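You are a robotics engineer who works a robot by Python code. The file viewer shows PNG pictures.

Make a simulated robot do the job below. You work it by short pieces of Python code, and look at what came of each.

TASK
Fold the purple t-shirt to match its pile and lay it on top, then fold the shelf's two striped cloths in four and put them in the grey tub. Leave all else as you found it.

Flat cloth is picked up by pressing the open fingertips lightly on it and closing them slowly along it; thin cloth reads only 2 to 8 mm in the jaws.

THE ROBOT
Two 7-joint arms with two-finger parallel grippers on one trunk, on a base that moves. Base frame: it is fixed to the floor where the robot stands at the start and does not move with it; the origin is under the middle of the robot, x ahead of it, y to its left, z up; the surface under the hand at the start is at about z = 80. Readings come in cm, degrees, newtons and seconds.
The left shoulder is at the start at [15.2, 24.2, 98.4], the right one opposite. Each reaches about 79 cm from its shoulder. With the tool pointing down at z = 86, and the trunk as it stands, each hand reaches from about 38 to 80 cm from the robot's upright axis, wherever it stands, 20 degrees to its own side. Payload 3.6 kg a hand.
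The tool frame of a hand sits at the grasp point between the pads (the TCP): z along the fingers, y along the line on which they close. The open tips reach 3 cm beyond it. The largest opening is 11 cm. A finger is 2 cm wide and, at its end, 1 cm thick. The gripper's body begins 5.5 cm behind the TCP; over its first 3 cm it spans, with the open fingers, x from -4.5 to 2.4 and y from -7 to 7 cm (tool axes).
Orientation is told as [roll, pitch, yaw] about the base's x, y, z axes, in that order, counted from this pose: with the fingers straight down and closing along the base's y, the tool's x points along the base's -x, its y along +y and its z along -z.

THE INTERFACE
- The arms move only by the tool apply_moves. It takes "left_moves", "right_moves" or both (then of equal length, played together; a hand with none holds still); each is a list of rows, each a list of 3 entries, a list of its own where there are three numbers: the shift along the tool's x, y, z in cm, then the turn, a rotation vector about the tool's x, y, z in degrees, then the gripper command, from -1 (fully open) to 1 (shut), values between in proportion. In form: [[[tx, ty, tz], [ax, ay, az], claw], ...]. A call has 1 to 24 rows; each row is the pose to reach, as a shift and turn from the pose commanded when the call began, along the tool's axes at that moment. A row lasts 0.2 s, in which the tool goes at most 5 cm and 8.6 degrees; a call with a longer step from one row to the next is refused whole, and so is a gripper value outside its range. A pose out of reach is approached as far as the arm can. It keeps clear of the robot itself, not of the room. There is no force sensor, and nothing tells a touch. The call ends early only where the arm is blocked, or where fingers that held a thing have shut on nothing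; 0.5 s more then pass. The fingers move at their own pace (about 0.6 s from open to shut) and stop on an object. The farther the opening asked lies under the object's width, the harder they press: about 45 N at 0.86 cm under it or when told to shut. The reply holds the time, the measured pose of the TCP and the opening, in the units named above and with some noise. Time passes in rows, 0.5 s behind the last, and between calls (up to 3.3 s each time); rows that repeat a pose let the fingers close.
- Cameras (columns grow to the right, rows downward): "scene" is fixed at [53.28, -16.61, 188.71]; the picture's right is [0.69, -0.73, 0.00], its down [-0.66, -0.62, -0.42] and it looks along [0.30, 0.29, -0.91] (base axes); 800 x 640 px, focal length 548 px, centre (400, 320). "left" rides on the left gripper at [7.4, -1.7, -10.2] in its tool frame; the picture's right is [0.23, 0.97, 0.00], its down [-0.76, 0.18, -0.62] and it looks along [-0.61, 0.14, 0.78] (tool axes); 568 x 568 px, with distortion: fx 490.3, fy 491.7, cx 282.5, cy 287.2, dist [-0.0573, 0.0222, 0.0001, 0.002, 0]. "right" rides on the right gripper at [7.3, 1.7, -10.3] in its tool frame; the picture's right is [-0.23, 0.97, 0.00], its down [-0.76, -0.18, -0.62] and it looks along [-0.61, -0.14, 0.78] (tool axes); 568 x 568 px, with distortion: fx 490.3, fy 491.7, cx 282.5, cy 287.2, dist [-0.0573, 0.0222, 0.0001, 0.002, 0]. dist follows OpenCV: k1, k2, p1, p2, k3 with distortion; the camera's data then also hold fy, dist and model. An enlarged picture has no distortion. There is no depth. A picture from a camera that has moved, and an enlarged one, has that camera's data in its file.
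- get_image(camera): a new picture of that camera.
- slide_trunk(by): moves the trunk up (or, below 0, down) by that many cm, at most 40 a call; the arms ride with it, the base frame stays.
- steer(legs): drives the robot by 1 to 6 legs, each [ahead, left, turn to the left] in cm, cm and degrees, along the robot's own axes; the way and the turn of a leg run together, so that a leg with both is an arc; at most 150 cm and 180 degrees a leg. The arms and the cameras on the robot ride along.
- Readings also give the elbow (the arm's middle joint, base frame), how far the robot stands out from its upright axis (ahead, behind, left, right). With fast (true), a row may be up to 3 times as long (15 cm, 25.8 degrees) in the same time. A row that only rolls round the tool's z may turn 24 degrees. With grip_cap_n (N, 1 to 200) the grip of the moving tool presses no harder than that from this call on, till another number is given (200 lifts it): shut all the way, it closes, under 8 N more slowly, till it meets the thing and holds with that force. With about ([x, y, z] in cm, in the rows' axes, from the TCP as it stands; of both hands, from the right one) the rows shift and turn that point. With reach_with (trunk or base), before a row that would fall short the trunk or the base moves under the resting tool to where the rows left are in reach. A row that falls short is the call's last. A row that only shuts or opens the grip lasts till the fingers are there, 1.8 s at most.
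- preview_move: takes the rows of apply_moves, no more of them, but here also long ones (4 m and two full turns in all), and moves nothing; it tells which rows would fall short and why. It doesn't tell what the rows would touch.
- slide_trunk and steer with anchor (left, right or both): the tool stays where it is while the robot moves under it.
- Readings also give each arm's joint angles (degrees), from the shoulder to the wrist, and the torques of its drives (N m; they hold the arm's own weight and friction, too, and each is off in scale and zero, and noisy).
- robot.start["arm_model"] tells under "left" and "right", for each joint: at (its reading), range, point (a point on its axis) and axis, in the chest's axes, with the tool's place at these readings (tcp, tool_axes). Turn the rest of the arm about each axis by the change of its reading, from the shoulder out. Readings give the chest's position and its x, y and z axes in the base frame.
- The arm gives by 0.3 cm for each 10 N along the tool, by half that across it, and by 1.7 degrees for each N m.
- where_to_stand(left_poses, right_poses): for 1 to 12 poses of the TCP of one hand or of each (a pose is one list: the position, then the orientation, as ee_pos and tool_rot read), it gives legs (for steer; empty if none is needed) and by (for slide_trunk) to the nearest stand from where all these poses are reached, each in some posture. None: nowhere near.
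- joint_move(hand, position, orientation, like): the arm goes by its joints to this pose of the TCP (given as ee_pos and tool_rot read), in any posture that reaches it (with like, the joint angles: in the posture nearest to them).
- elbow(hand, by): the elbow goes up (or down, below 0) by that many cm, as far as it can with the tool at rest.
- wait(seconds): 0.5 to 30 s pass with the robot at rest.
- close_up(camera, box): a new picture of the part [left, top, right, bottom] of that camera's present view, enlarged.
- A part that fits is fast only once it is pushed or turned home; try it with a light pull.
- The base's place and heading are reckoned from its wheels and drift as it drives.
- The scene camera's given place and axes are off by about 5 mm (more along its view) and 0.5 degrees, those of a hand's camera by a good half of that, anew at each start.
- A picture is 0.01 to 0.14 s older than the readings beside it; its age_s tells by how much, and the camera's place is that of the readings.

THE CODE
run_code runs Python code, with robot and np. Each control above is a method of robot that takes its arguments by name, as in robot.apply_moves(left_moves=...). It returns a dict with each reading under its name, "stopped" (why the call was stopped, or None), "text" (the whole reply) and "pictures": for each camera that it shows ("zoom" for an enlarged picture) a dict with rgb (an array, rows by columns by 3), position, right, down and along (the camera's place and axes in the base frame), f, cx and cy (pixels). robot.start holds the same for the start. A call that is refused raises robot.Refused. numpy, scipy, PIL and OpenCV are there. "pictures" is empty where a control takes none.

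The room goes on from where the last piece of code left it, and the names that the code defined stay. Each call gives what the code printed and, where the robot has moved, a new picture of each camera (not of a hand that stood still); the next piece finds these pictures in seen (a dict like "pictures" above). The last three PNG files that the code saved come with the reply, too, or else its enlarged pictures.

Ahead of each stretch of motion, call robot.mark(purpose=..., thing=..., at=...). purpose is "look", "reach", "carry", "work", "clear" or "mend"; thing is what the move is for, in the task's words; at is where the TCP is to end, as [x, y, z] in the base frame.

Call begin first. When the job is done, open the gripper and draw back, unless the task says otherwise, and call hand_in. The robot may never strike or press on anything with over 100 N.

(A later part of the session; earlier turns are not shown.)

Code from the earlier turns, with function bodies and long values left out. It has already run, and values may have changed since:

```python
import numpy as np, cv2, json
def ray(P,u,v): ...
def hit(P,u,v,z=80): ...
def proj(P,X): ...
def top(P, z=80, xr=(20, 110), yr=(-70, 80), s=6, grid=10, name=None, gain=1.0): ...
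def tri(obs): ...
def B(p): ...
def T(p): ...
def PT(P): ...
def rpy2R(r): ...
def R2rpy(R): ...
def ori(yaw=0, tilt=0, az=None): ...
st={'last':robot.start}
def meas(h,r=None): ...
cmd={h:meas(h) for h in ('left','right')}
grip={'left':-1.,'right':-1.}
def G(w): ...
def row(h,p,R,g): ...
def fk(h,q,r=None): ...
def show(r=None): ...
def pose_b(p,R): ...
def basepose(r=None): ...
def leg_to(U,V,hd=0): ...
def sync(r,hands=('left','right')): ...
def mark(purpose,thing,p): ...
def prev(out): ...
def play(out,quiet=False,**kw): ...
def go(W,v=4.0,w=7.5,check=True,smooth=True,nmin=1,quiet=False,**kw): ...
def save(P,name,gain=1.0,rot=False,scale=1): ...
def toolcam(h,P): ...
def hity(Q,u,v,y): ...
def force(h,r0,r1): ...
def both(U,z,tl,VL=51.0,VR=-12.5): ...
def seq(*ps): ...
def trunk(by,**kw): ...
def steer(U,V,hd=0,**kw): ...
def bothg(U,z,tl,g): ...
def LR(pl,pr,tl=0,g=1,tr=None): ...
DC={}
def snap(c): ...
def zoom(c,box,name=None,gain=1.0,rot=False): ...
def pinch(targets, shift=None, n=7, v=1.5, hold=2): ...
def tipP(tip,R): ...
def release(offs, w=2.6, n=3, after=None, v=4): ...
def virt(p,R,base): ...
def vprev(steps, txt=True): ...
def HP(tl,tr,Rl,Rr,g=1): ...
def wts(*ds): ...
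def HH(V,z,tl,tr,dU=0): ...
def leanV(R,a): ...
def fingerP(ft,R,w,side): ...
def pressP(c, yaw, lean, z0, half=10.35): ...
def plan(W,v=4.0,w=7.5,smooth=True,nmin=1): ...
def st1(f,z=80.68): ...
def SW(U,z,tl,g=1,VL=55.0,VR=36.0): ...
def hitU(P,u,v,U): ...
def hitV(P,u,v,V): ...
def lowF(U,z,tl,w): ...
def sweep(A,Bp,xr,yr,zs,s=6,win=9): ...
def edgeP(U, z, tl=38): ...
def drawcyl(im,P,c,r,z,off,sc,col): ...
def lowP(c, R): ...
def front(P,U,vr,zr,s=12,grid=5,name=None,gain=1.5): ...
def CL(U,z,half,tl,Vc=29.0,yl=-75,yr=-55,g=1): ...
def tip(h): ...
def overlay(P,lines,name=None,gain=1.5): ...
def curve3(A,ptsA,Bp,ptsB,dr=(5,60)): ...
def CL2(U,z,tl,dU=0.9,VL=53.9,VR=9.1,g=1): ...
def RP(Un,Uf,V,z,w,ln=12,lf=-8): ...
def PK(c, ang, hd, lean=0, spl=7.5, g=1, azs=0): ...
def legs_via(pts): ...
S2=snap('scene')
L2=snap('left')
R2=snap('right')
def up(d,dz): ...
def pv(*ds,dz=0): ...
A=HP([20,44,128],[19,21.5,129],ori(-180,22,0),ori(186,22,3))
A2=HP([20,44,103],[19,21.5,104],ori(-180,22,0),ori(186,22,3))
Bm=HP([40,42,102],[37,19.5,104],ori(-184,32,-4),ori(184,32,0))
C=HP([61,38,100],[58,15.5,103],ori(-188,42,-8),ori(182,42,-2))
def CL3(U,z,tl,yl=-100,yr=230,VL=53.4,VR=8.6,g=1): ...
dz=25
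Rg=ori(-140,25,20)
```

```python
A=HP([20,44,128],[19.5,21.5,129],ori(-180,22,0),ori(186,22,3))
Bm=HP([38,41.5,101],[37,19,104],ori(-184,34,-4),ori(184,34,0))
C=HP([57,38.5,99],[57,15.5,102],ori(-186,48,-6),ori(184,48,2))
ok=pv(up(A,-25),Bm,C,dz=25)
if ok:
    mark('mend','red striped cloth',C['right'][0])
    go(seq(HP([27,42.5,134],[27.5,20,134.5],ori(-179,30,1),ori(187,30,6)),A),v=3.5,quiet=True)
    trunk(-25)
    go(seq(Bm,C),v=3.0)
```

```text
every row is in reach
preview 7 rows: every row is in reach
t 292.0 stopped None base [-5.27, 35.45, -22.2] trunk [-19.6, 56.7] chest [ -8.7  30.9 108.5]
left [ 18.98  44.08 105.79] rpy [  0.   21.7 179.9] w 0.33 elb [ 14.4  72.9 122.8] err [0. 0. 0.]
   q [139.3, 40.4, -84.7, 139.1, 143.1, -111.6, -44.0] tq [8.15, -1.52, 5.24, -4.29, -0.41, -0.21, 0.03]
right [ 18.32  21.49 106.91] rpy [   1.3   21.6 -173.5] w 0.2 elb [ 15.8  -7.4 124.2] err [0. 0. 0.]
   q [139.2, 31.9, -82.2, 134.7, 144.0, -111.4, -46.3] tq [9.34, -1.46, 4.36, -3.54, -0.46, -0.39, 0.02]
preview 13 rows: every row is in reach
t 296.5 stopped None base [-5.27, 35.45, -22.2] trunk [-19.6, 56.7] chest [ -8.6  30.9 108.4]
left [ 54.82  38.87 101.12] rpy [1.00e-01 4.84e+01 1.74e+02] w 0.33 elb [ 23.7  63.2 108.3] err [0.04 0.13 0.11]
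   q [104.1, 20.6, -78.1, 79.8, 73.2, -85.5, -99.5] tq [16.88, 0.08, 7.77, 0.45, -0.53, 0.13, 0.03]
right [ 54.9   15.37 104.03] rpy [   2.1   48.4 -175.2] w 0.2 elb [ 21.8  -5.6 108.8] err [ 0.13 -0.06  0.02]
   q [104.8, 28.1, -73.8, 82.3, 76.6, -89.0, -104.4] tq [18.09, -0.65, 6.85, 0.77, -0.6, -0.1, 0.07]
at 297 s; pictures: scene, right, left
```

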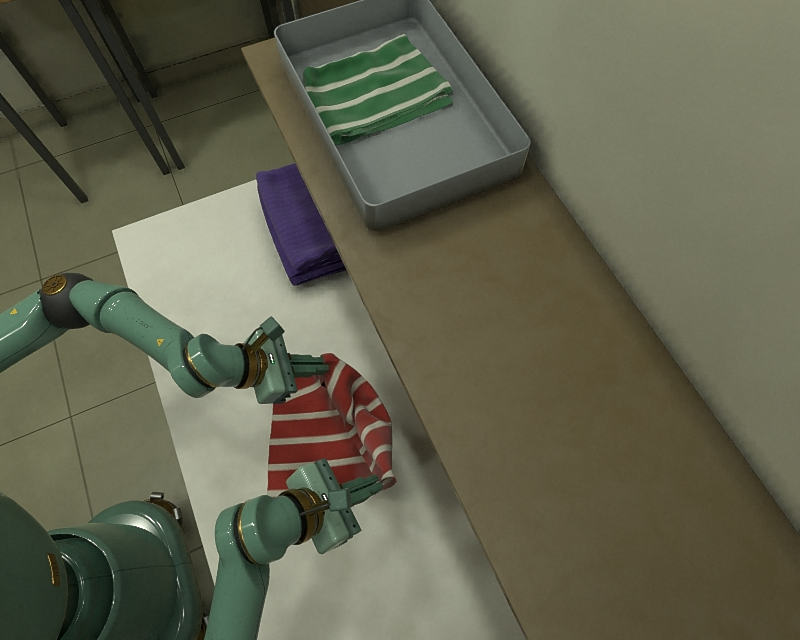

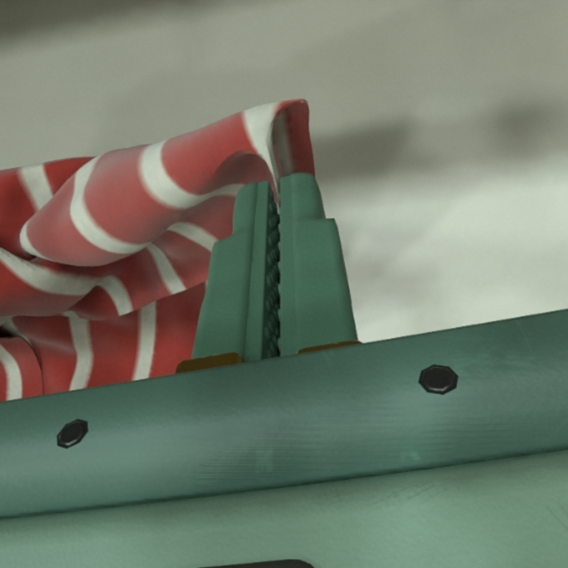

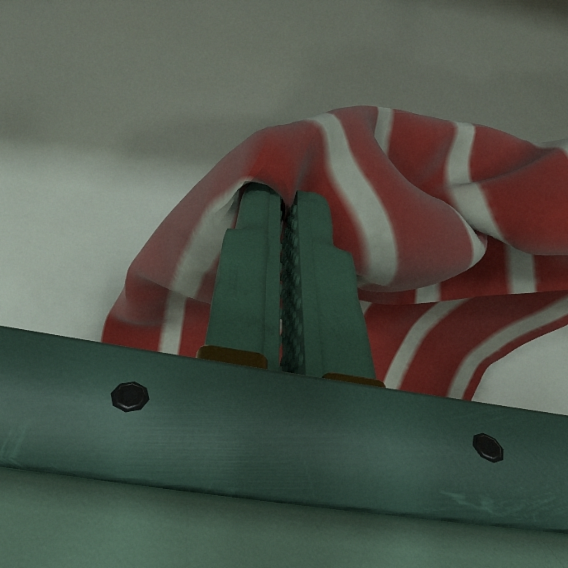

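```python
S3=snap('scene')
Z=zoom('scene',[230,340,430,520],'a.png',1.3)
top(Z,80.2,(24,64),(15,65),s=14,grid=5,name='b.png',gain=1.3)
print(hit(S3,268,489,80.2))
```

```text
[38.6436872  27.99349996 80.2       ]
at 297 s; pictures: a.png, b.png
```

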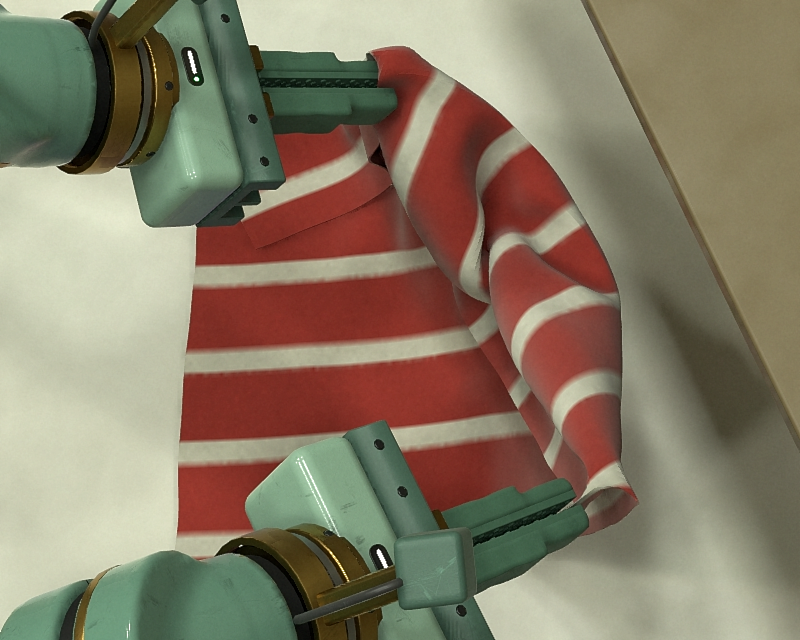

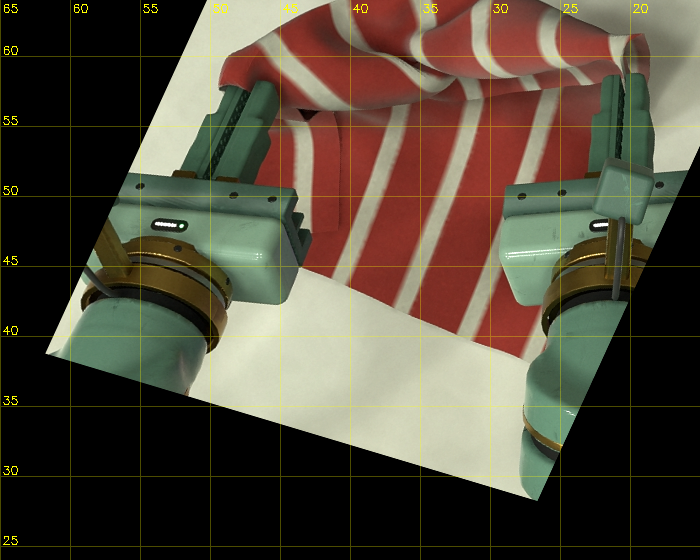

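```python
Rg=ori(-154,25,26)
Gc=np.array([38.0,26.3,80.0]); b=np.array([np.cos(np.radians(26)),np.sin(np.radians(26)),0])
cG=Gc+3.0*b
pre=lowP(cG+[0,0,7.0]-1.5*b,Rg)
Ra=ori(-184,44,-4)
W={'left':[(tipP([56.5,39.5,94],Ra),Ra,1.0),(tipP([56,40,93],Ra),Ra,G(4.2)),(tipP([49,38,95],ori(-174,36,6)),ori(-174,36,6),G(4.2)),(pre,Rg,G(4.2))]}
o=plan(W,v=[2.5,0.4,3,3],w=7)
if prev(o):
    mark('mend','red striped cloth',lowP(cG,Rg))
    play(o)
```

```text
preview 13 rows: every row is in reach
t 300.0 stopped None base [-5.27, 35.45, -22.2] trunk [-19.6, 56.7] chest [ -8.6  30.9 108.4]
left [39.1  26.82 90.11] rpy [   0.2   25.5 -153.6] w 4.27 elb [ 24.5  51.3 108.5] err [ 0.12  0.04 -0.01]
   q [105.9, -1.2, -92.8, 79.8, 106.4, -116.9, -33.6] tq [14.98, 0.29, 7.58, -0.25, -0.43, -0.19, 0.01]
right [ 54.87  15.35 104.08] rpy [   2.1   48.4 -175.2] w 0.2 elb [ 21.8  -5.6 108.9] err [ 0.1  -0.07  0.07]
   q [104.8, 28.1, -73.8, 82.3, 76.6, -89.0, -104.4] tq [17.24, -0.56, 6.78, 0.56, -0.64, 0.03, 0.0]
at 300 s; pictures: scene, left
```

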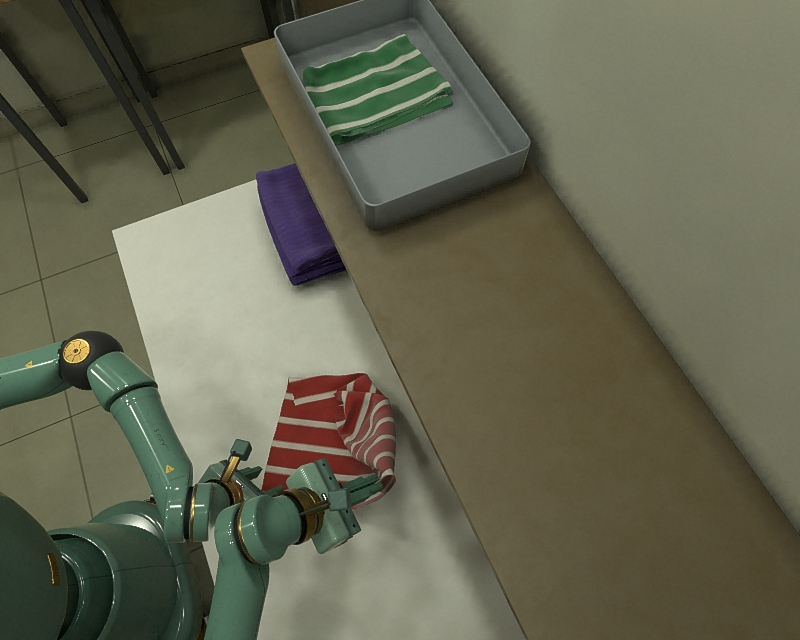

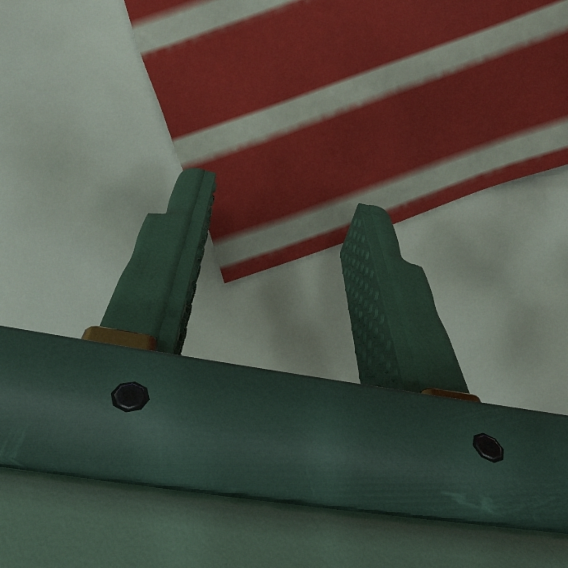

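```python
L4=snap('left')
Gp=hit(L4,225,282,80.15); e1=hit(L4,568,164,80.15); e2=hit(L4,125,0,80.15)
d1=(e1-Gp)/np.linalg.norm(e1-Gp); d2=(e2-Gp)/np.linalg.norm(e2-Gp)
print(Gp,e1,e2,np.degrees(np.arctan2(d1[1],d1[0])),np.degrees(np.arctan2(d2[1],d2[0])))
s=[hit(L4,*p,80.15) for p in [(219,254),(180,153),(138,40)]]
print(np.linalg.norm(np.diff(s,axis=0),axis=1))
print(DC)
```

```text
[36.03806251 26.6907226  80.15      ] [50.71804491 16.90301169 80.15      ] [43.18564455 37.216021   80.15      ] -33.69292077707345 55.820125749732966
[4.83851531 4.91611564]
{'left': array([ 0.29223795, -0.06144226, -0.16605829]), 'right': array([-0.05006956,  0.17720209, -0.27845186])}
at 300 s; pictures: none, as the robot has not moved
```

```python
Rg=ori(-169,25,11); b=np.array([np.cos(np.radians(11)),np.sin(np.radians(11)),0])
cG=Gp+2.7*b; cG[2]=79.8
mark('reach','red striped cloth',lowP(cG,Rg))
o=plan({'left':[(lowP(cG+[0,0,2.0],Rg),Rg,G(3.9)),(lowP(cG,Rg),Rg,G(3.9))]},v=[2.0,0.8],w=6)
p=lowP(cG,Rg); g0=G(3.9); n=7
o['left']+=[(p,Rg,g0)]*1+[(p,Rg,g0+(1-g0)*(i+1)/n) for i in range(n)]+[(p,Rg,1.0)]*2
if prev(o): play(o)
```

```text
preview 16 rows: every row is in reach
t 304.7 stopped None base [-5.27, 35.45, -22.2] trunk [-19.6, 56.7] chest [ -8.7  30.9 108.4]
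left [38.43 27.17 83.2 ] rpy [   0.2   25.7 -169. ] w 0.22 elb [ 24.3  53.9 102.9] err [0.14 0.04 0.28]
   q [95.7, 3.6, -93.1, 86.3, 89.5, -106.8, -50.0] tq [11.24, -0.68, 5.56, 0.7, 0.37, 0.11, 0.05]
right [ 54.86  15.36 104.09] rpy [   2.1   48.4 -175.3] w 0.2 elb [ 21.8  -5.6 108.8] err [ 0.09 -0.06  0.08]
   q [104.8, 28.1, -73.8, 82.3, 76.6, -89.0, -104.4] tq [17.68, -1.06, 6.75, 0.46, -0.6, -0.02, 0.05]
at 305 s; pictures: scene, left
```

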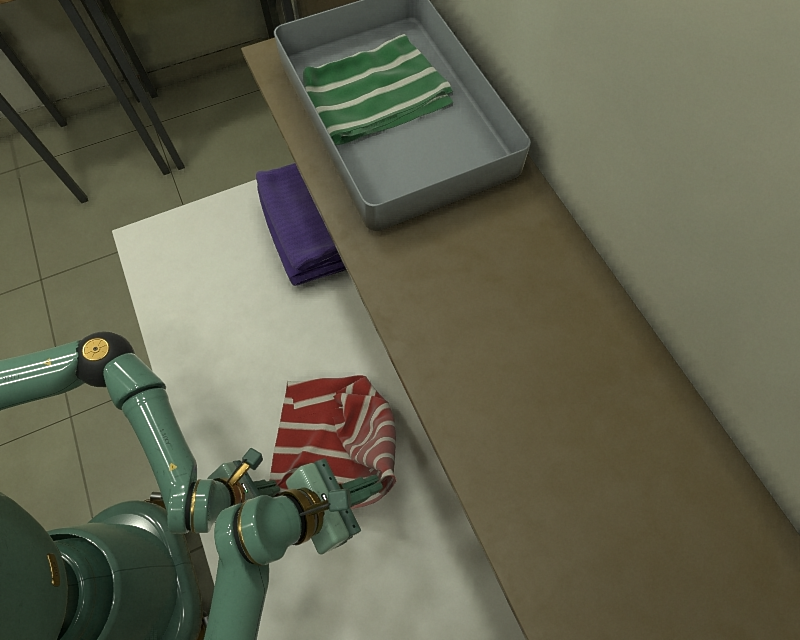

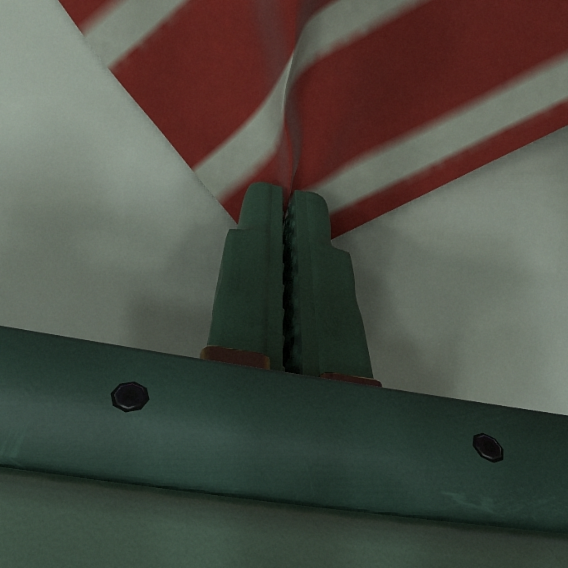

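```python
def CL3(U,z,tl,yl=-222,yr=-50,VL=50.0,VR=12.0,g=1,dU=0): return HP([U+dU,VL,z],[U-dU,VR,z],ori(yl,tl,0),ori(yr,tl,0),g)
tl0=cmd['left'][0]+3*cmd['left'][1][:,2]
W1=HP(tl0+[0,1,4],[56,15,103],ori(-172,25,10),ori(160,44,0))
W2=HP([40,35,94],[52,14,107],ori(-190,27,6),ori(100,38,0))
W3=HP([40,44,108],[45,13,113],ori(-208,30,3),ori(30,32,0))
for yr in (-50,-30):
    W4=CL3(39,118,30,yr=yr)
    pv(W1,W2,W3,W4)
    for y2 in (-30,-10,10):
        print(' ',yr,y2); pv(W2,W3,W4,CL3(20,117,22,yr=y2,VL=52,VR=10),CL3(20,99,22,yr=y2,VL=52,VR=10),CL3(53,96,42,yr=-60,VL=52,VR=10),CL3(30,81.6,25,yr=-60,VL=52,VR=10))
```

```text
right hand would fall short: row 4 (row 4: joint 6, 7 at its end (1 is at the shoulder); short by 0.2 cm and 9.0 degrees; another posture of the arm reaches the last pose; with reach_with the robot looks for a place from which the rows are in reach)
  -50 -30
left hand would fall short: row 4, 5 (row 4: joint 1, 5 at its end (1 is at the shoulder); short by 2.0 cm and 1.0 degrees; another posture of the arm reaches the last pose; with reach_with the robot looks for a place from which the rows are in reach)
right hand would fall short: row 3, 4, 5, 6, 7 (row 3: joint 6, 7 at its end (1 is at the shoulder); short by 0.2 cm and 9.0 degrees; another postur
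  -50 -10
left hand would fall short: row 4, 5 (row 4: joint 1, 5 at its end (1 is at the shoulder); short by 2.0 cm and 1.0 degrees; another posture of the arm reaches the last pose; with reach_with the robot looks for a place from which the rows are in reach)
right hand would fall short: row 3, 4, 5, 6, 7 (row 3: joint 6, 7 at its end (1 is at the shoulder); short by 0.2 cm and 9.0 degrees; another postur
  -50 10
left hand would fall short: row 4, 5, 6 (row 4: joint 1, 5 at its end (1 is at the shoulder); short by 2.0 cm and 1.0 degrees; another posture of the arm reaches the last pose; with reach_with the robot looks for a place from which the rows are in reach)
right hand would fall short: row 3, 4, 5, 6, 7 (row 3: joint 6, 7 at its end (1 is at the shoulder); short by 0.2 cm and 9.0 degrees; another pos
right hand would fall short: row 4 (row 4: joint 6, 7 at its end (1 is at the shoulder); short by 0.7 cm and 30.0 degrees; another posture of the arm reaches the last pose; with reach_with the robot looks for a place from which the rows are in reach)
  -30 -30
left hand would fall short: row 4, 5 (row 4: joint 1, 5 at its end (1 is at the shoulder); short by 2.0 cm and 1.0 degrees; another posture of the arm reaches the last pose; with reach_with the robot looks for a place from which the rows are in reach)
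right hand would fall short: row 3, 4, 5, 6, 7 (row 3: joint 6, 7 at its end (1 is at the shoulder); short by 0.7 cm and 30.0 degrees; another postu
  -30 -10
left hand would fall short: row 4, 5 (row 4: joint 1, 5 at its end (1 is at the shoulder); short by 2.0 cm and 1.0 degrees; another posture of the arm reaches the last pose; with reach_with the robot looks for a place from which the rows are in reach)
right hand would fall short: row 3, 4, 5, 6, 7 (row 3: joint 6, 7 at its end (1 is at the shoulder); short by 0.7 cm and 30.0 degrees; another postu
  -30 10
left hand would fall short: row 4, 5, 6 (row 4: joint 1, 5 at its end (1 is at the shoulder); short by 2.0 cm and 1.0 degrees; another posture of the arm reaches the last pose; with reach_with the robot looks for a place from which the rows are in reach)
right hand would fall short: row 3, 4, 5, 6, 7 (row 3: joint 6, 7 at its end (1 is at the shoulder); short by 0.7 cm and 30.0 degrees; another po
at 305 s; pictures: scene
```

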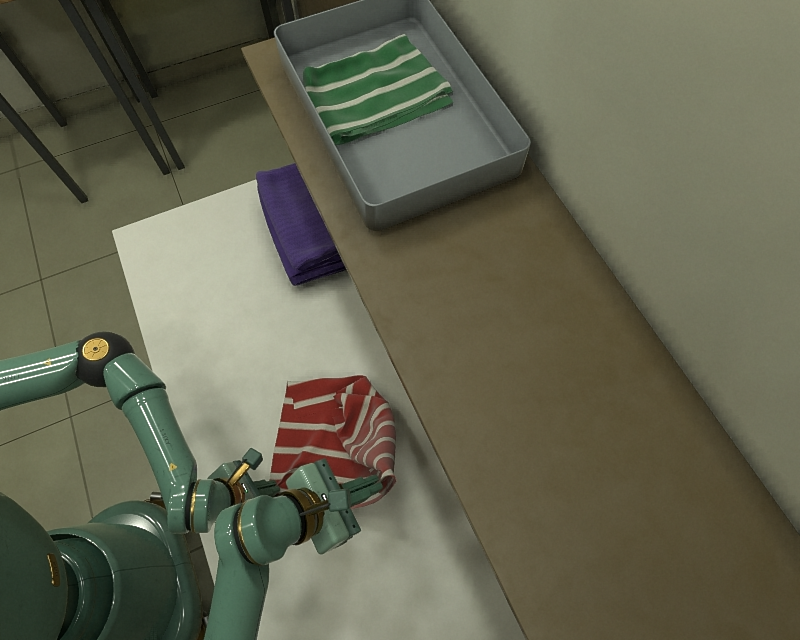

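```python
def pv(*ds,dz=0):
    o={h:[up(d,dz)[h] for d in ds] for h in ds[0]}
    r=robot.preview_move(**{h+'_moves':[row(h,*x) for x in o[h]] for h in o}); print('   ',' | '.join(l[:150] for l in r['text'].split('\n'))); return r['text'].startswith('every row')
W2=HP([40,35,94],[52,14,107],ori(-190,30,6),ori(100,46,0))
for tl in (45,60):
  for yr in (-45,-20,0):
    W3=HP([38,44,107],[44,13,112],ori(-208,(30+tl)/2,3),ori(35,(46+tl)/2,0))
    W4=CL3(33,117,tl,yr=yr)
    print(tl,yr); pv(W1,W2,W3,W4,CL3(29,115,tl,yr=yr,VL=52,VR=10),CL3(42,102,45,yr=(yr-60)/2,VL=52,VR=10),CL3(54,93,42,yr=-60,VL=52,VR=10),CL3(40,94,32,yr=-60,VL=52,VR=10),CL3(30,81.6,25,yr=-60,VL=52,VR=10))
```

```text
45 -45
    right hand would fall short: row 6, 7, 8, 9 (row 6: joint 6, 7 at its end (1 is at the shoulder); short by 10.5 cm and 4.0 degrees; another posture of
45 -20
    right hand would fall short: row 4, 5, 6, 7, 8, 9 (row 4: joint 6, 7 at its end (1 is at the shoulder); short by 0.9 cm and 26.0 degrees; another post
45 0
    right hand would fall short: row 4, 5, 6, 7, 8, 9 (row 4: joint 6, 7 at its end (1 is at the shoulder); short by 1.7 cm and 48.0 degrees; another post
60 -45
    right hand would fall short: row 6, 7, 8, 9 (row 6: joint 6, 7 at its end (1 is at the shoulder); short by 11.6 cm and 12.0 degrees; another posture o
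60 -20
    right hand would fall short: row 4, 5, 6, 7, 8, 9 (row 4: joint 6, 7 at its end (1 is at the shoulder); short by 0.9 cm and 24.0 degrees; another post
60 0
    right hand would fall short: row 4, 5, 6, 7, 8, 9 (row 4: joint 6, 7 at its end (1 is at the shoulder); short by 1.5 cm and 43.0 degrees; another post
at 305 s; pictures: scene
```

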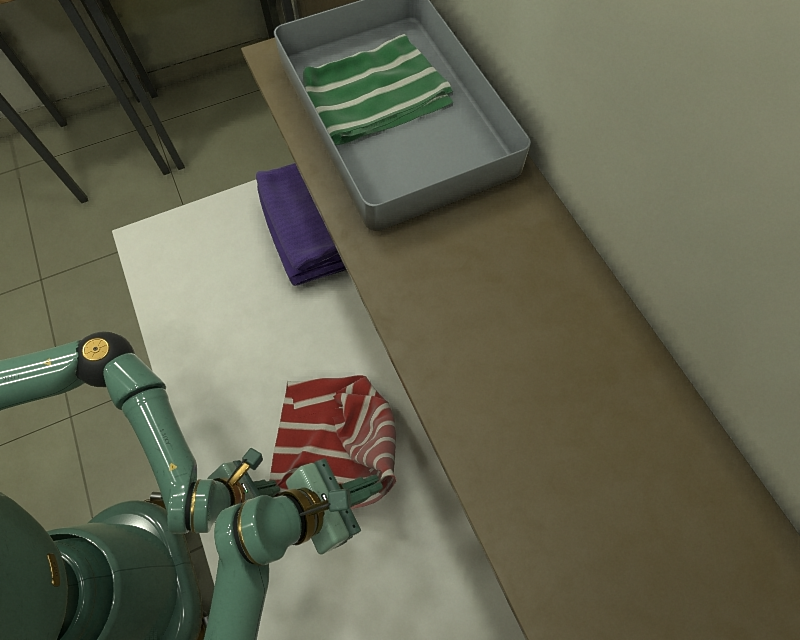

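```python
def rows(h,L):
    out=[]; pr=np.zeros(3)
    for x in L:
        r=row(h,*x); v=np.array(r[1]); a=np.linalg.norm(v)
        if a>1e-6:
            c=[v,v*(a-360)/a]; v=min(c,key=lambda w:np.linalg.norm(w-pr))
        r[1]=np.round(v,3).tolist(); pr=v; out.append(r)
    return out
def pv(*ds,dz=0):
    o={h:[up(d,dz)[h] for d in ds] for h in ds[0]}
    r=robot.preview_move(**{h+'_moves':rows(h,o[h]) for h in o}); print('   ',' | '.join(l[:150] for l in r['text'].split('\n'))); return r['text'].startswith('every row')
def prev(out):
    n=len(next(iter(out.values()))); idx=np.unique(np.linspace(0,n-1,min(n,24)).round().astype(int))
    r=robot.preview_move(**{h+'_moves':rows(h,[out[h][i] for i in idx]) for h in out}); print('preview',n,'rows:',r['text']); return r['text'].startswith('every row')
for tl in (35,50):
  for yr in (-45,-20):
    W3=HP([38,44,107],[44,13,112],ori(-208,(30+tl)/2,3),ori(35,(46+tl)/2,0))
    W4=CL3(33,117,tl,yr=yr)
    print(tl,yr); pv(W1,W2,W3,W4,CL3(29,115,tl,yr=yr,VL=52,VR=10),CL3(42,102,45,yr=(yr-60)/2,VL=52,VR=10),CL3(54,93,42,yr=-60,VL=52,VR=10),CL3(40,94,32,yr=-60,VL=52,VR=10),CL3(30,81.6,25,yr=-60,VL=52,VR=10))
```

```text
35 -45
    every row is in reach
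35 -20
    every row is in reach
50 -45
    every row is in reach
50 -20
    every row is in reach
at 305 s; pictures: scene
```

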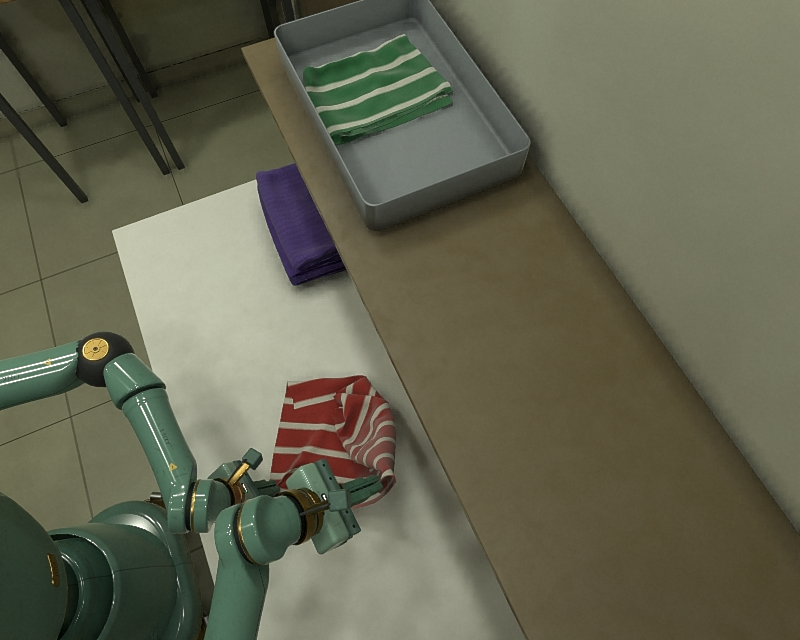

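```python
def play(out,quiet=False,**kw):
    n=len(next(iter(out.values()))); nc=int(np.ceil(n/24)); cuts=np.linspace(0,n,nc+1).round().astype(int)
    for a,b in zip(cuts[:-1],cuts[1:]):
        r=robot.apply_moves(**{h+'_moves':rows(h,out[h][a:b]) for h in out},**kw)
        st['last']=r
        for h in out: cmd[h]=(out[h][b-1][0].copy(),out[h][b-1][1].copy()); grip[h]=out[h][b-1][2]
        if r['stopped']:
            print('STOPPED',r['text']); break
    if not quiet: show()
    return r
W3=HP([38,44,107],[44,13,112],ori(-208,33,3),ori(35,40,0))
W4=CL3(35,118,36,yr=-45,VL=50.5,VR=11.5)
o=plan(seq(W1,W2,W3,W4),v=3.5,w=11.5)
if prev(o):
    mark('carry','red striped cloth',W4['left'][0])
    play(o,fast=True)
```

```text
preview 20 rows: every row is in reach
t 309.2 stopped None base [-5.27, 35.45, -22.2] trunk [-19.6, 56.7] chest [ -8.7  30.9 108.4]
left [ 33.18  50.57 120.48] rpy [-26.4  26.  131.8] w 0.22 elb [ 14.5  74.3 121. ] err [-0.06  0.07  0.05]
   q [134.3, 43.2, -71.0, 107.9, 138.9, -133.8, -108.5] tq [10.34, -1.68, 6.29, -2.8, -0.49, -0.28, 0.0]
right [ 33.15  11.44 120.35] rpy [ 27.4 -24.6 -51.3] w 0.2 elb [ 10.4 -12.8 125.2] err [-0.09 -0.06 -0.08]
   q [149.3, 43.8, -90.9, 107.3, 134.6, -113.4, 145.8] tq [10.47, -3.92, 5.27, -3.75, -0.48, -0.29, 0.07]
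at 309 s; pictures: scene, right, left
```

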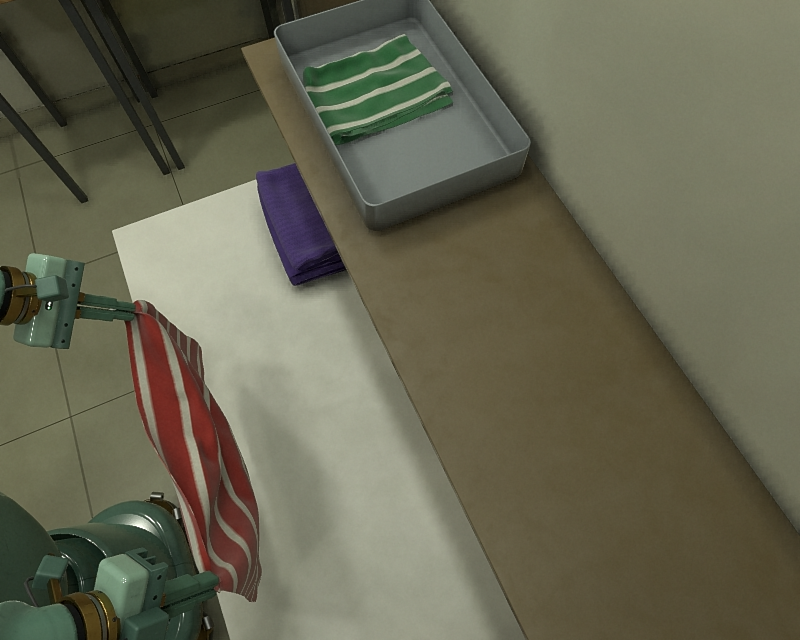

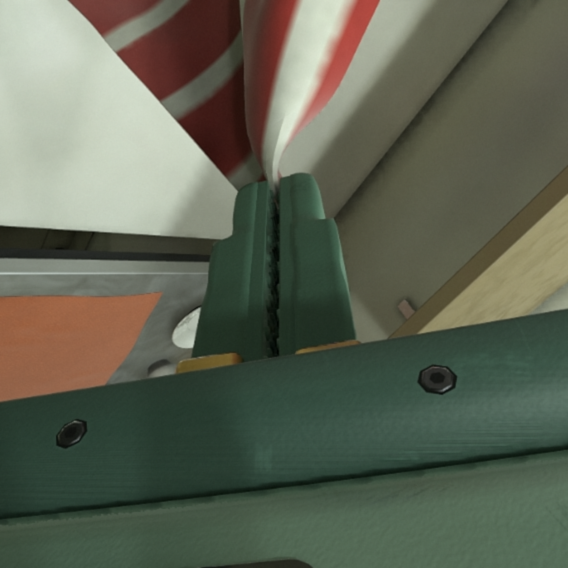

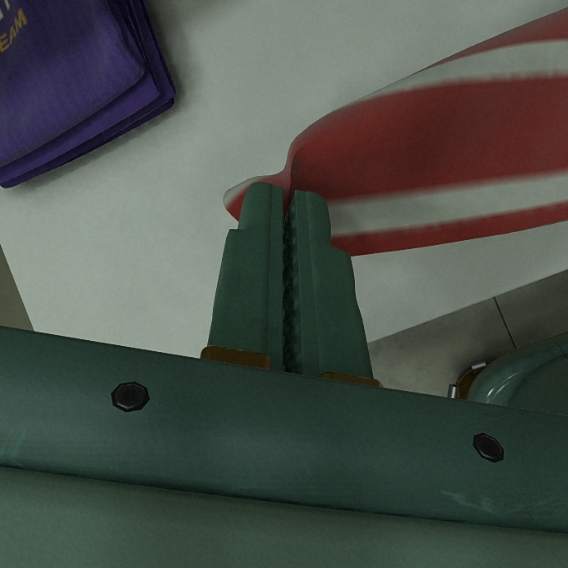

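```python
S5=snap('scene'); L5=snap('left'); R5=snap('right')
Z=zoom('scene',[40,280,400,620],'a.png',1.4)
Z2=zoom('scene',[150,500,300,620],'b.png',1.5)
front(Z,35,(0,62),(78,124),s=12,name='c.png')
```

```text
at 313 s; pictures: a.png, b.png, c.png
```

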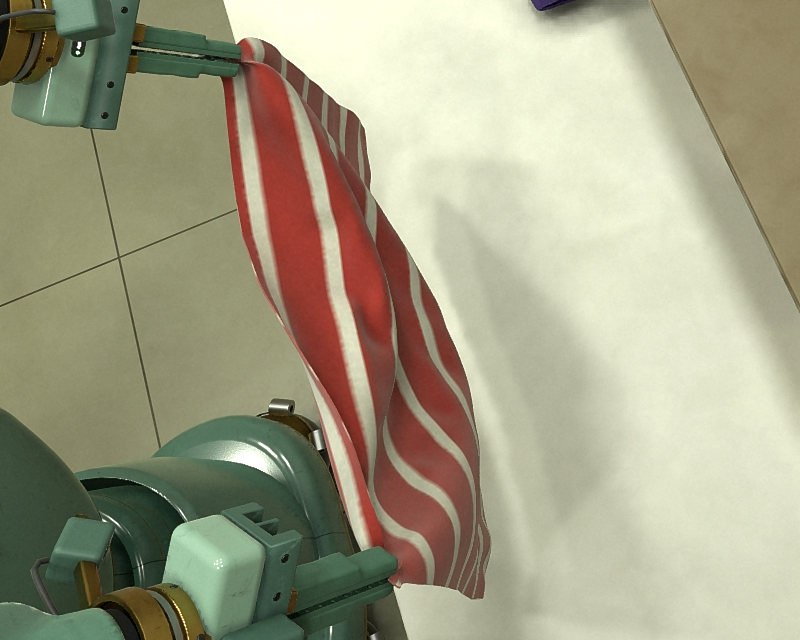

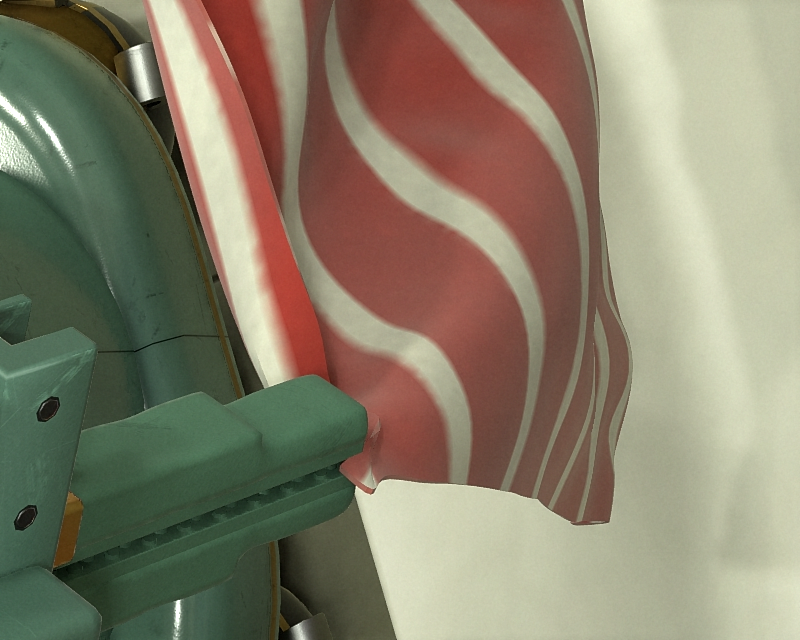

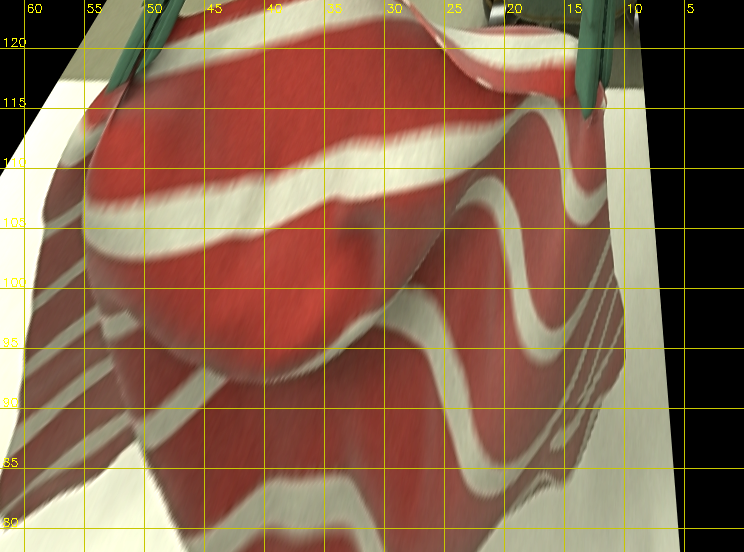

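```python
edge=[(224,80),(229,130),(235,190),(245,240),(262,282),(285,322),(305,357),(330,400),(352,445),(368,490),(381,525),(385,548)]
print(curve3(L5,[(360,252),(420,244),(490,232),(560,219)],Z,edge))
print(curve3(R5,[(310,120),(335,90),(358,45),(378,2)],Z,edge))
print(tip('left'),tip('right'))
for nm,uv in (('E',(484,598)),('F',(364,122))):
    print(nm,[hit(Z,*uv,z).round(1).tolist() for z in (84,86,88)])
save(L5,'a.png',1.6); save(R5,'b.png',1.2)
```

```text
[[[33.0, 49.0, 116.3]], [[32.4, 47.2, 115.6]], [[31.9, 44.9, 115.1]], [[31.4, 42.7, 114.6]]]
[[[35.3, 13.9, 116.9]], [[35.4, 15.0, 116.9]], [[35.3, 16.3, 116.8]], [[35.2, 17.4, 116.7]]]
[ 34.96091107  50.58339791 118.06481881] [ 34.9187107   11.43843417 117.92829858]
E [[32.9, 10.4, 84.0], [33.4, 10.3, 86.0], [33.8, 10.2, 88.0]]
F [[36.0, 60.1, 84.0], [36.3, 59.1, 86.0], [36.7, 58.0, 88.0]]
at 313 s; pictures: a.png, b.png
```

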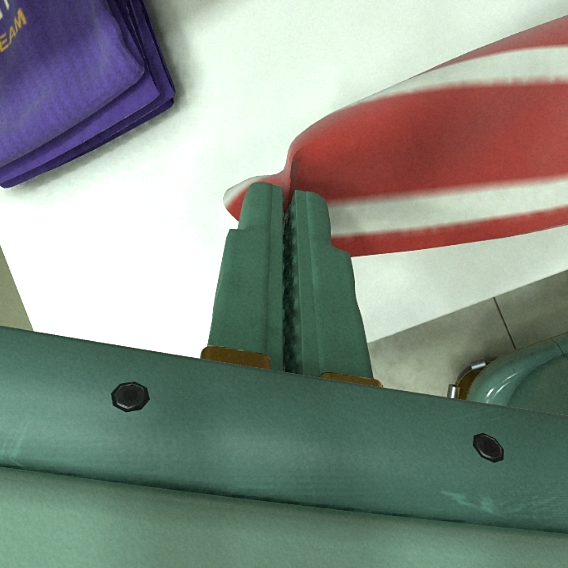

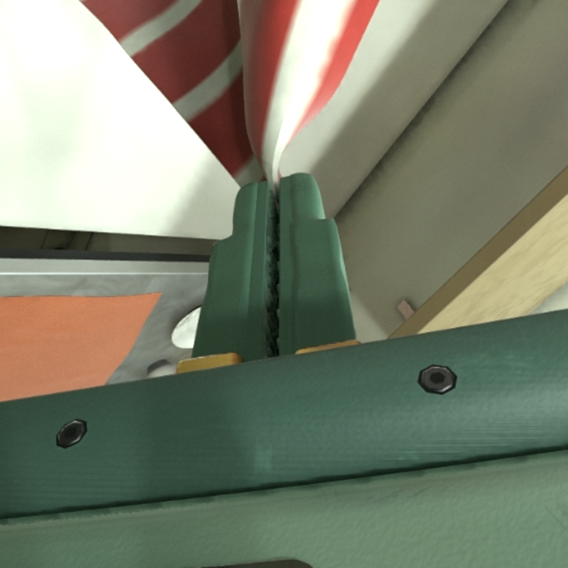

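```python
kw=dict(VL=51.3,VR=11.3)
W=seq(CL3(30.5,115.5,34,yr=-45,**kw),CL3(38,109,38,yr=-50,**kw),CL3(48,101,42,yr=-56,**kw),CL3(56,95,42,yr=-60,**kw))
o=plan(W,v=[2.0,2.4,2.6,2.2],w=6)
if prev(o):
    mark('work','red striped cloth',W['left'][-1][0])
    play(o)
```

```text
preview 17 rows: every row is in reach
t 316.9 stopped None base [-5.27, 35.45, -22.2] trunk [-19.6, 56.7] chest [ -8.6  30.9 108.3]
left [54.04 51.42 97.33] rpy [-31.3  29.9 129.4] w 0.22 elb [ 20.6  69.9 102.9] err [0.05 0.12 0.1 ]
   q [91.6, 33.3, -62.6, 85.5, 74.7, -94.4, -148.1] tq [15.44, 1.04, 7.5, 1.87, -0.42, 0.08, 0.04]
right [54.1  11.28 97.3 ] rpy [ 38.3 -19.3 -67. ] w 0.2 elb [ 20.2  -8.7 110.5] err [ 0.1  -0.02  0.07]
   q [110.5, 34.3, -92.3, 83.9, 82.2, -76.7, 138.3] tq [17.28, -0.88, 6.88, -0.31, -0.43, -0.03, 0.13]
at 317 s; pictures: scene, right, left
```

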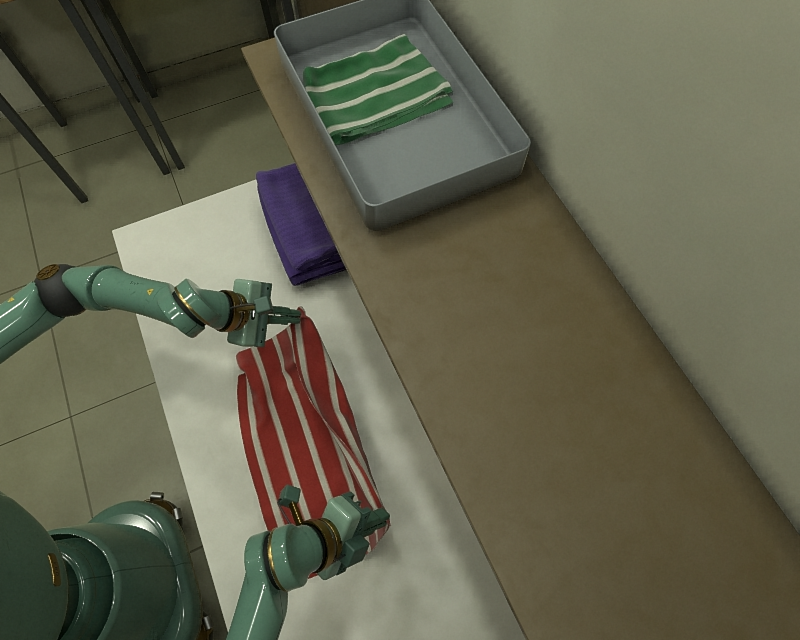

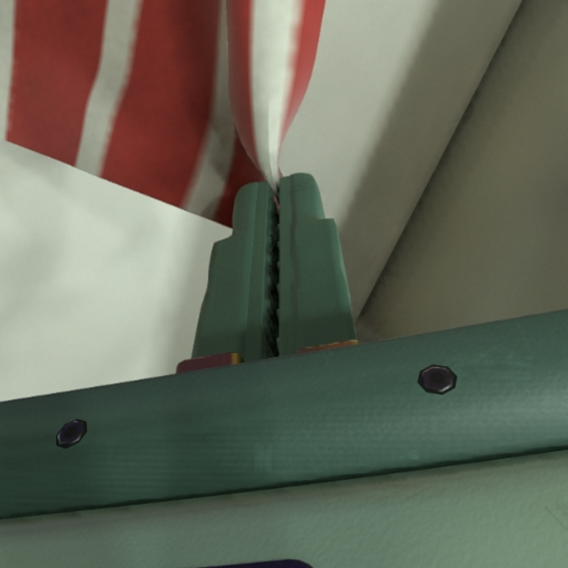

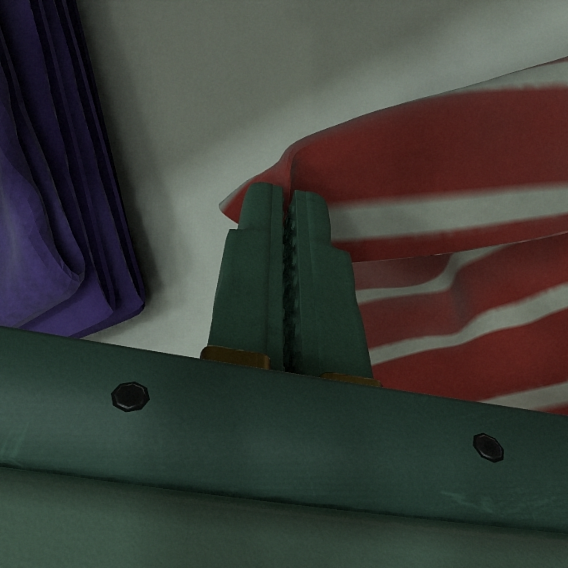

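```python
S6=snap('scene'); L6=snap('left'); R6=snap('right')
Z=zoom('scene',[200,290,440,590],'a.png',1.3)
Z2=zoom('scene',[215,320,335,416],'b.png',1.4)
top(Z,80.2,(24,64),(2,64),s=13,grid=5,name='c.png',gain=1.3)
```

```text
at 318 s; pictures: a.png, b.png, c.png
```

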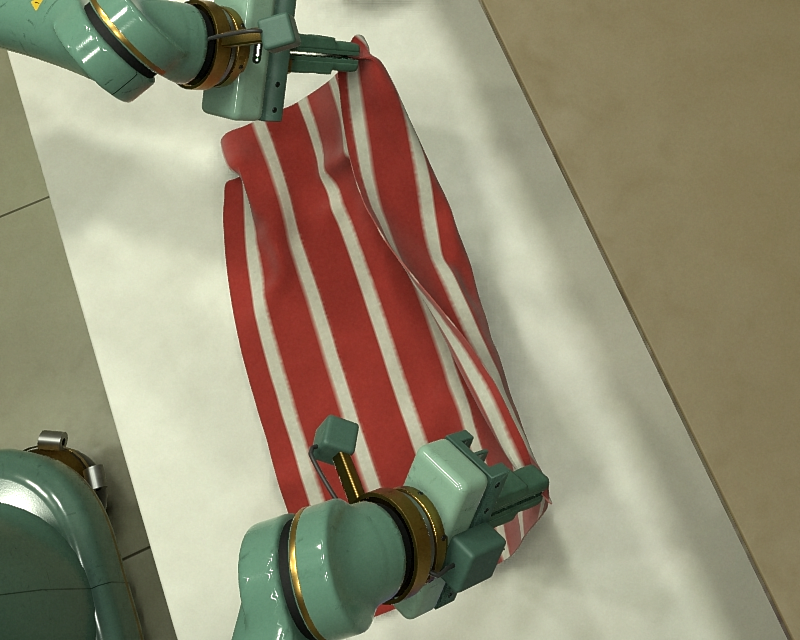

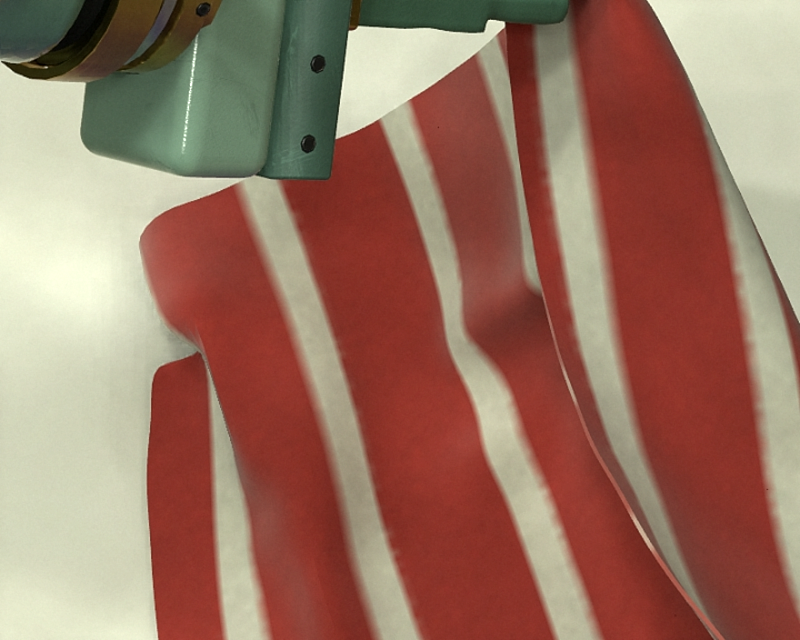

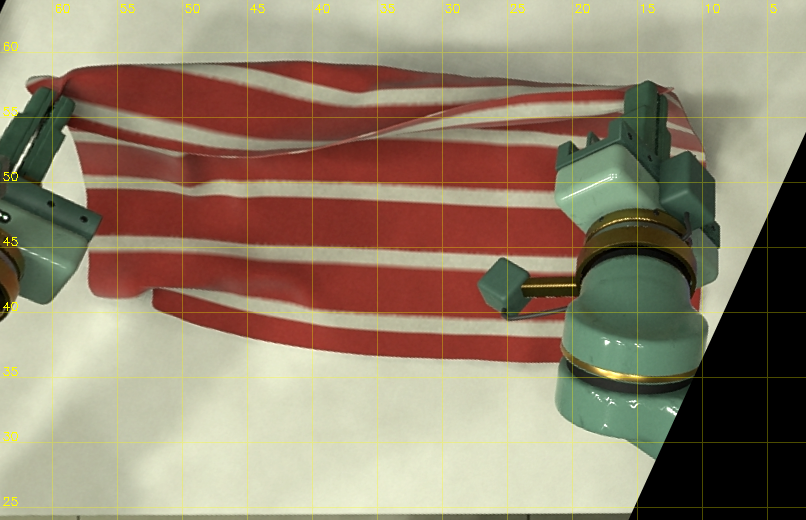

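```python
kw=dict(VL=51.3,VR=11.3)
for tl,yl,yr in ((8,-222,-30),(18,-222,-30),(30,-222,-30),(18,-205,-20),(40,-222,-30)):
    print(tl,yl,yr)
    pv(CL3(44,109,40,yr=-52,**kw),CL3(32,116,32,yr=-42,**kw),CL3(21,115,tl,yl=yl,yr=yr,**kw),CL3(20.5,102,tl,yl=yl,yr=yr,**kw),CL3(38,98,32,yr=-50,**kw),CL3(54,95,42,yr=-60,**kw))
```

```text
8 -222 -30
    left hand would fall short: row 3, 4 (row 3: joint 1, 5 at its end (1 is at the shoulder); short by 3.2 cm and 8.0 degrees; another posture of the arm | right hand would fall short: row 3, 4 (row 3: joint 1, 5 at its end (1 is at the shoulder); short by 3.0 cm and 8.0 degrees; another posture of the ar
18 -222 -30
    left hand would fall short: row 3 (row 3: joint 1, 5 at its end (1 is at the shoulder); short by 0.8 cm and 1.0 degrees; another posture of the arm re | right hand would fall short: row 3 (row 3: joint 1, 5 at its end (1 is at the shoulder); short by 0.4 cm and 1.0 degrees; another posture of the arm r
30 -222 -30
    left hand would fall short: row 4, 5 (row 4: joint 4 at its end (1 is at the shoulder); short by 4.5 cm and 0.0 degrees; another posture of the arm re | right hand would fall short: row 4 (row 4: joint 4 at its end (1 is at the shoulder); short by 4.0 cm and 0.0 degrees; another posture of the arm reac
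18 -205 -20
    left hand would fall short: row 3 (row 3: joint 1, 5 at its end (1 is at the shoulder); short by 0.8 cm and 2.0 degrees; another posture of the arm re | right hand would fall short: row 3 (row 3: joint 1, 5 at its end (1 is at the shoulder); short by 0.4 cm and 1.0 degrees; another posture of the arm r
40 -222 -30
    left hand would fall short: row 4, 5 (row 4: joint 4 at its end (1 is at the shoulder); short by 9.2 cm and 0.0 degrees; another posture of the arm re | right hand would fall short: row 4, 5 (row 4: joint 4 at its end (1 is at the shoulder); short by 8.7 cm and 0.0 degrees; another posture of the arm r
at 318 s; pictures: scene
```

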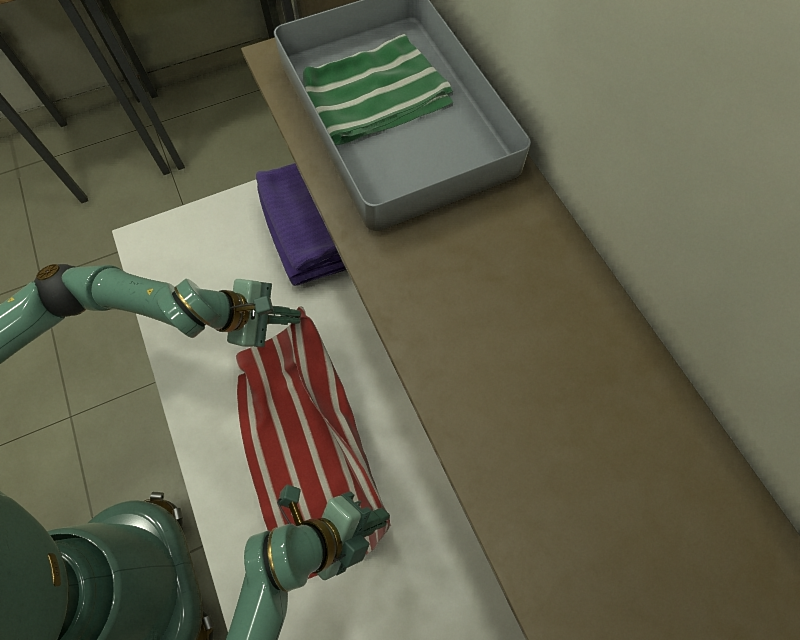

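```python
W=seq(CL3(46,108,40,yr=-54,**kw),CL3(34,116,33,yr=-44,**kw),CL3(22.3,115,27,yr=-32,**kw),CL3(20.3,109,19,yr=-30,**kw),CL3(20.3,100,14,yr=-30,**kw))
o=plan(W,v=[3,3,2.6,1.6,2.2],w=6)
if prev(o):
    mark('mend','red striped cloth',W['left'][-1][0])
    play(o)
```

```text
preview 23 rows: every row is in reach
t 322.6 stopped None base [-5.27, 35.45, -22.2] trunk [-19.6, 56.7] chest [ -8.6  30.9 108.3]
left [ 19.57  51.33 102.82] rpy [ -9.9  10.9 137.3] w 0.22 elb [ 11.3  79.5 115.8] err [-0.01  0.03 -0.09]
   q [127.5, 57.0, -79.5, 141.4, 147.3, -120.2, -94.5] tq [7.6, -2.12, 5.58, -3.07, -0.23, -0.02, 0.07]
right [ 19.65  11.34 102.76] rpy [  7.4 -12.4 -31.2] w 0.2 elb [  9.5 -17.1 119.9] err [ 0.08  0.04 -0.15]
   q [141.6, 54.4, -95.6, 140.3, 142.0, -106.9, 149.0] tq [9.27, -3.93, 4.62, -3.26, -0.16, -0.26, 0.0]
at 323 s; pictures: scene, right, left
```

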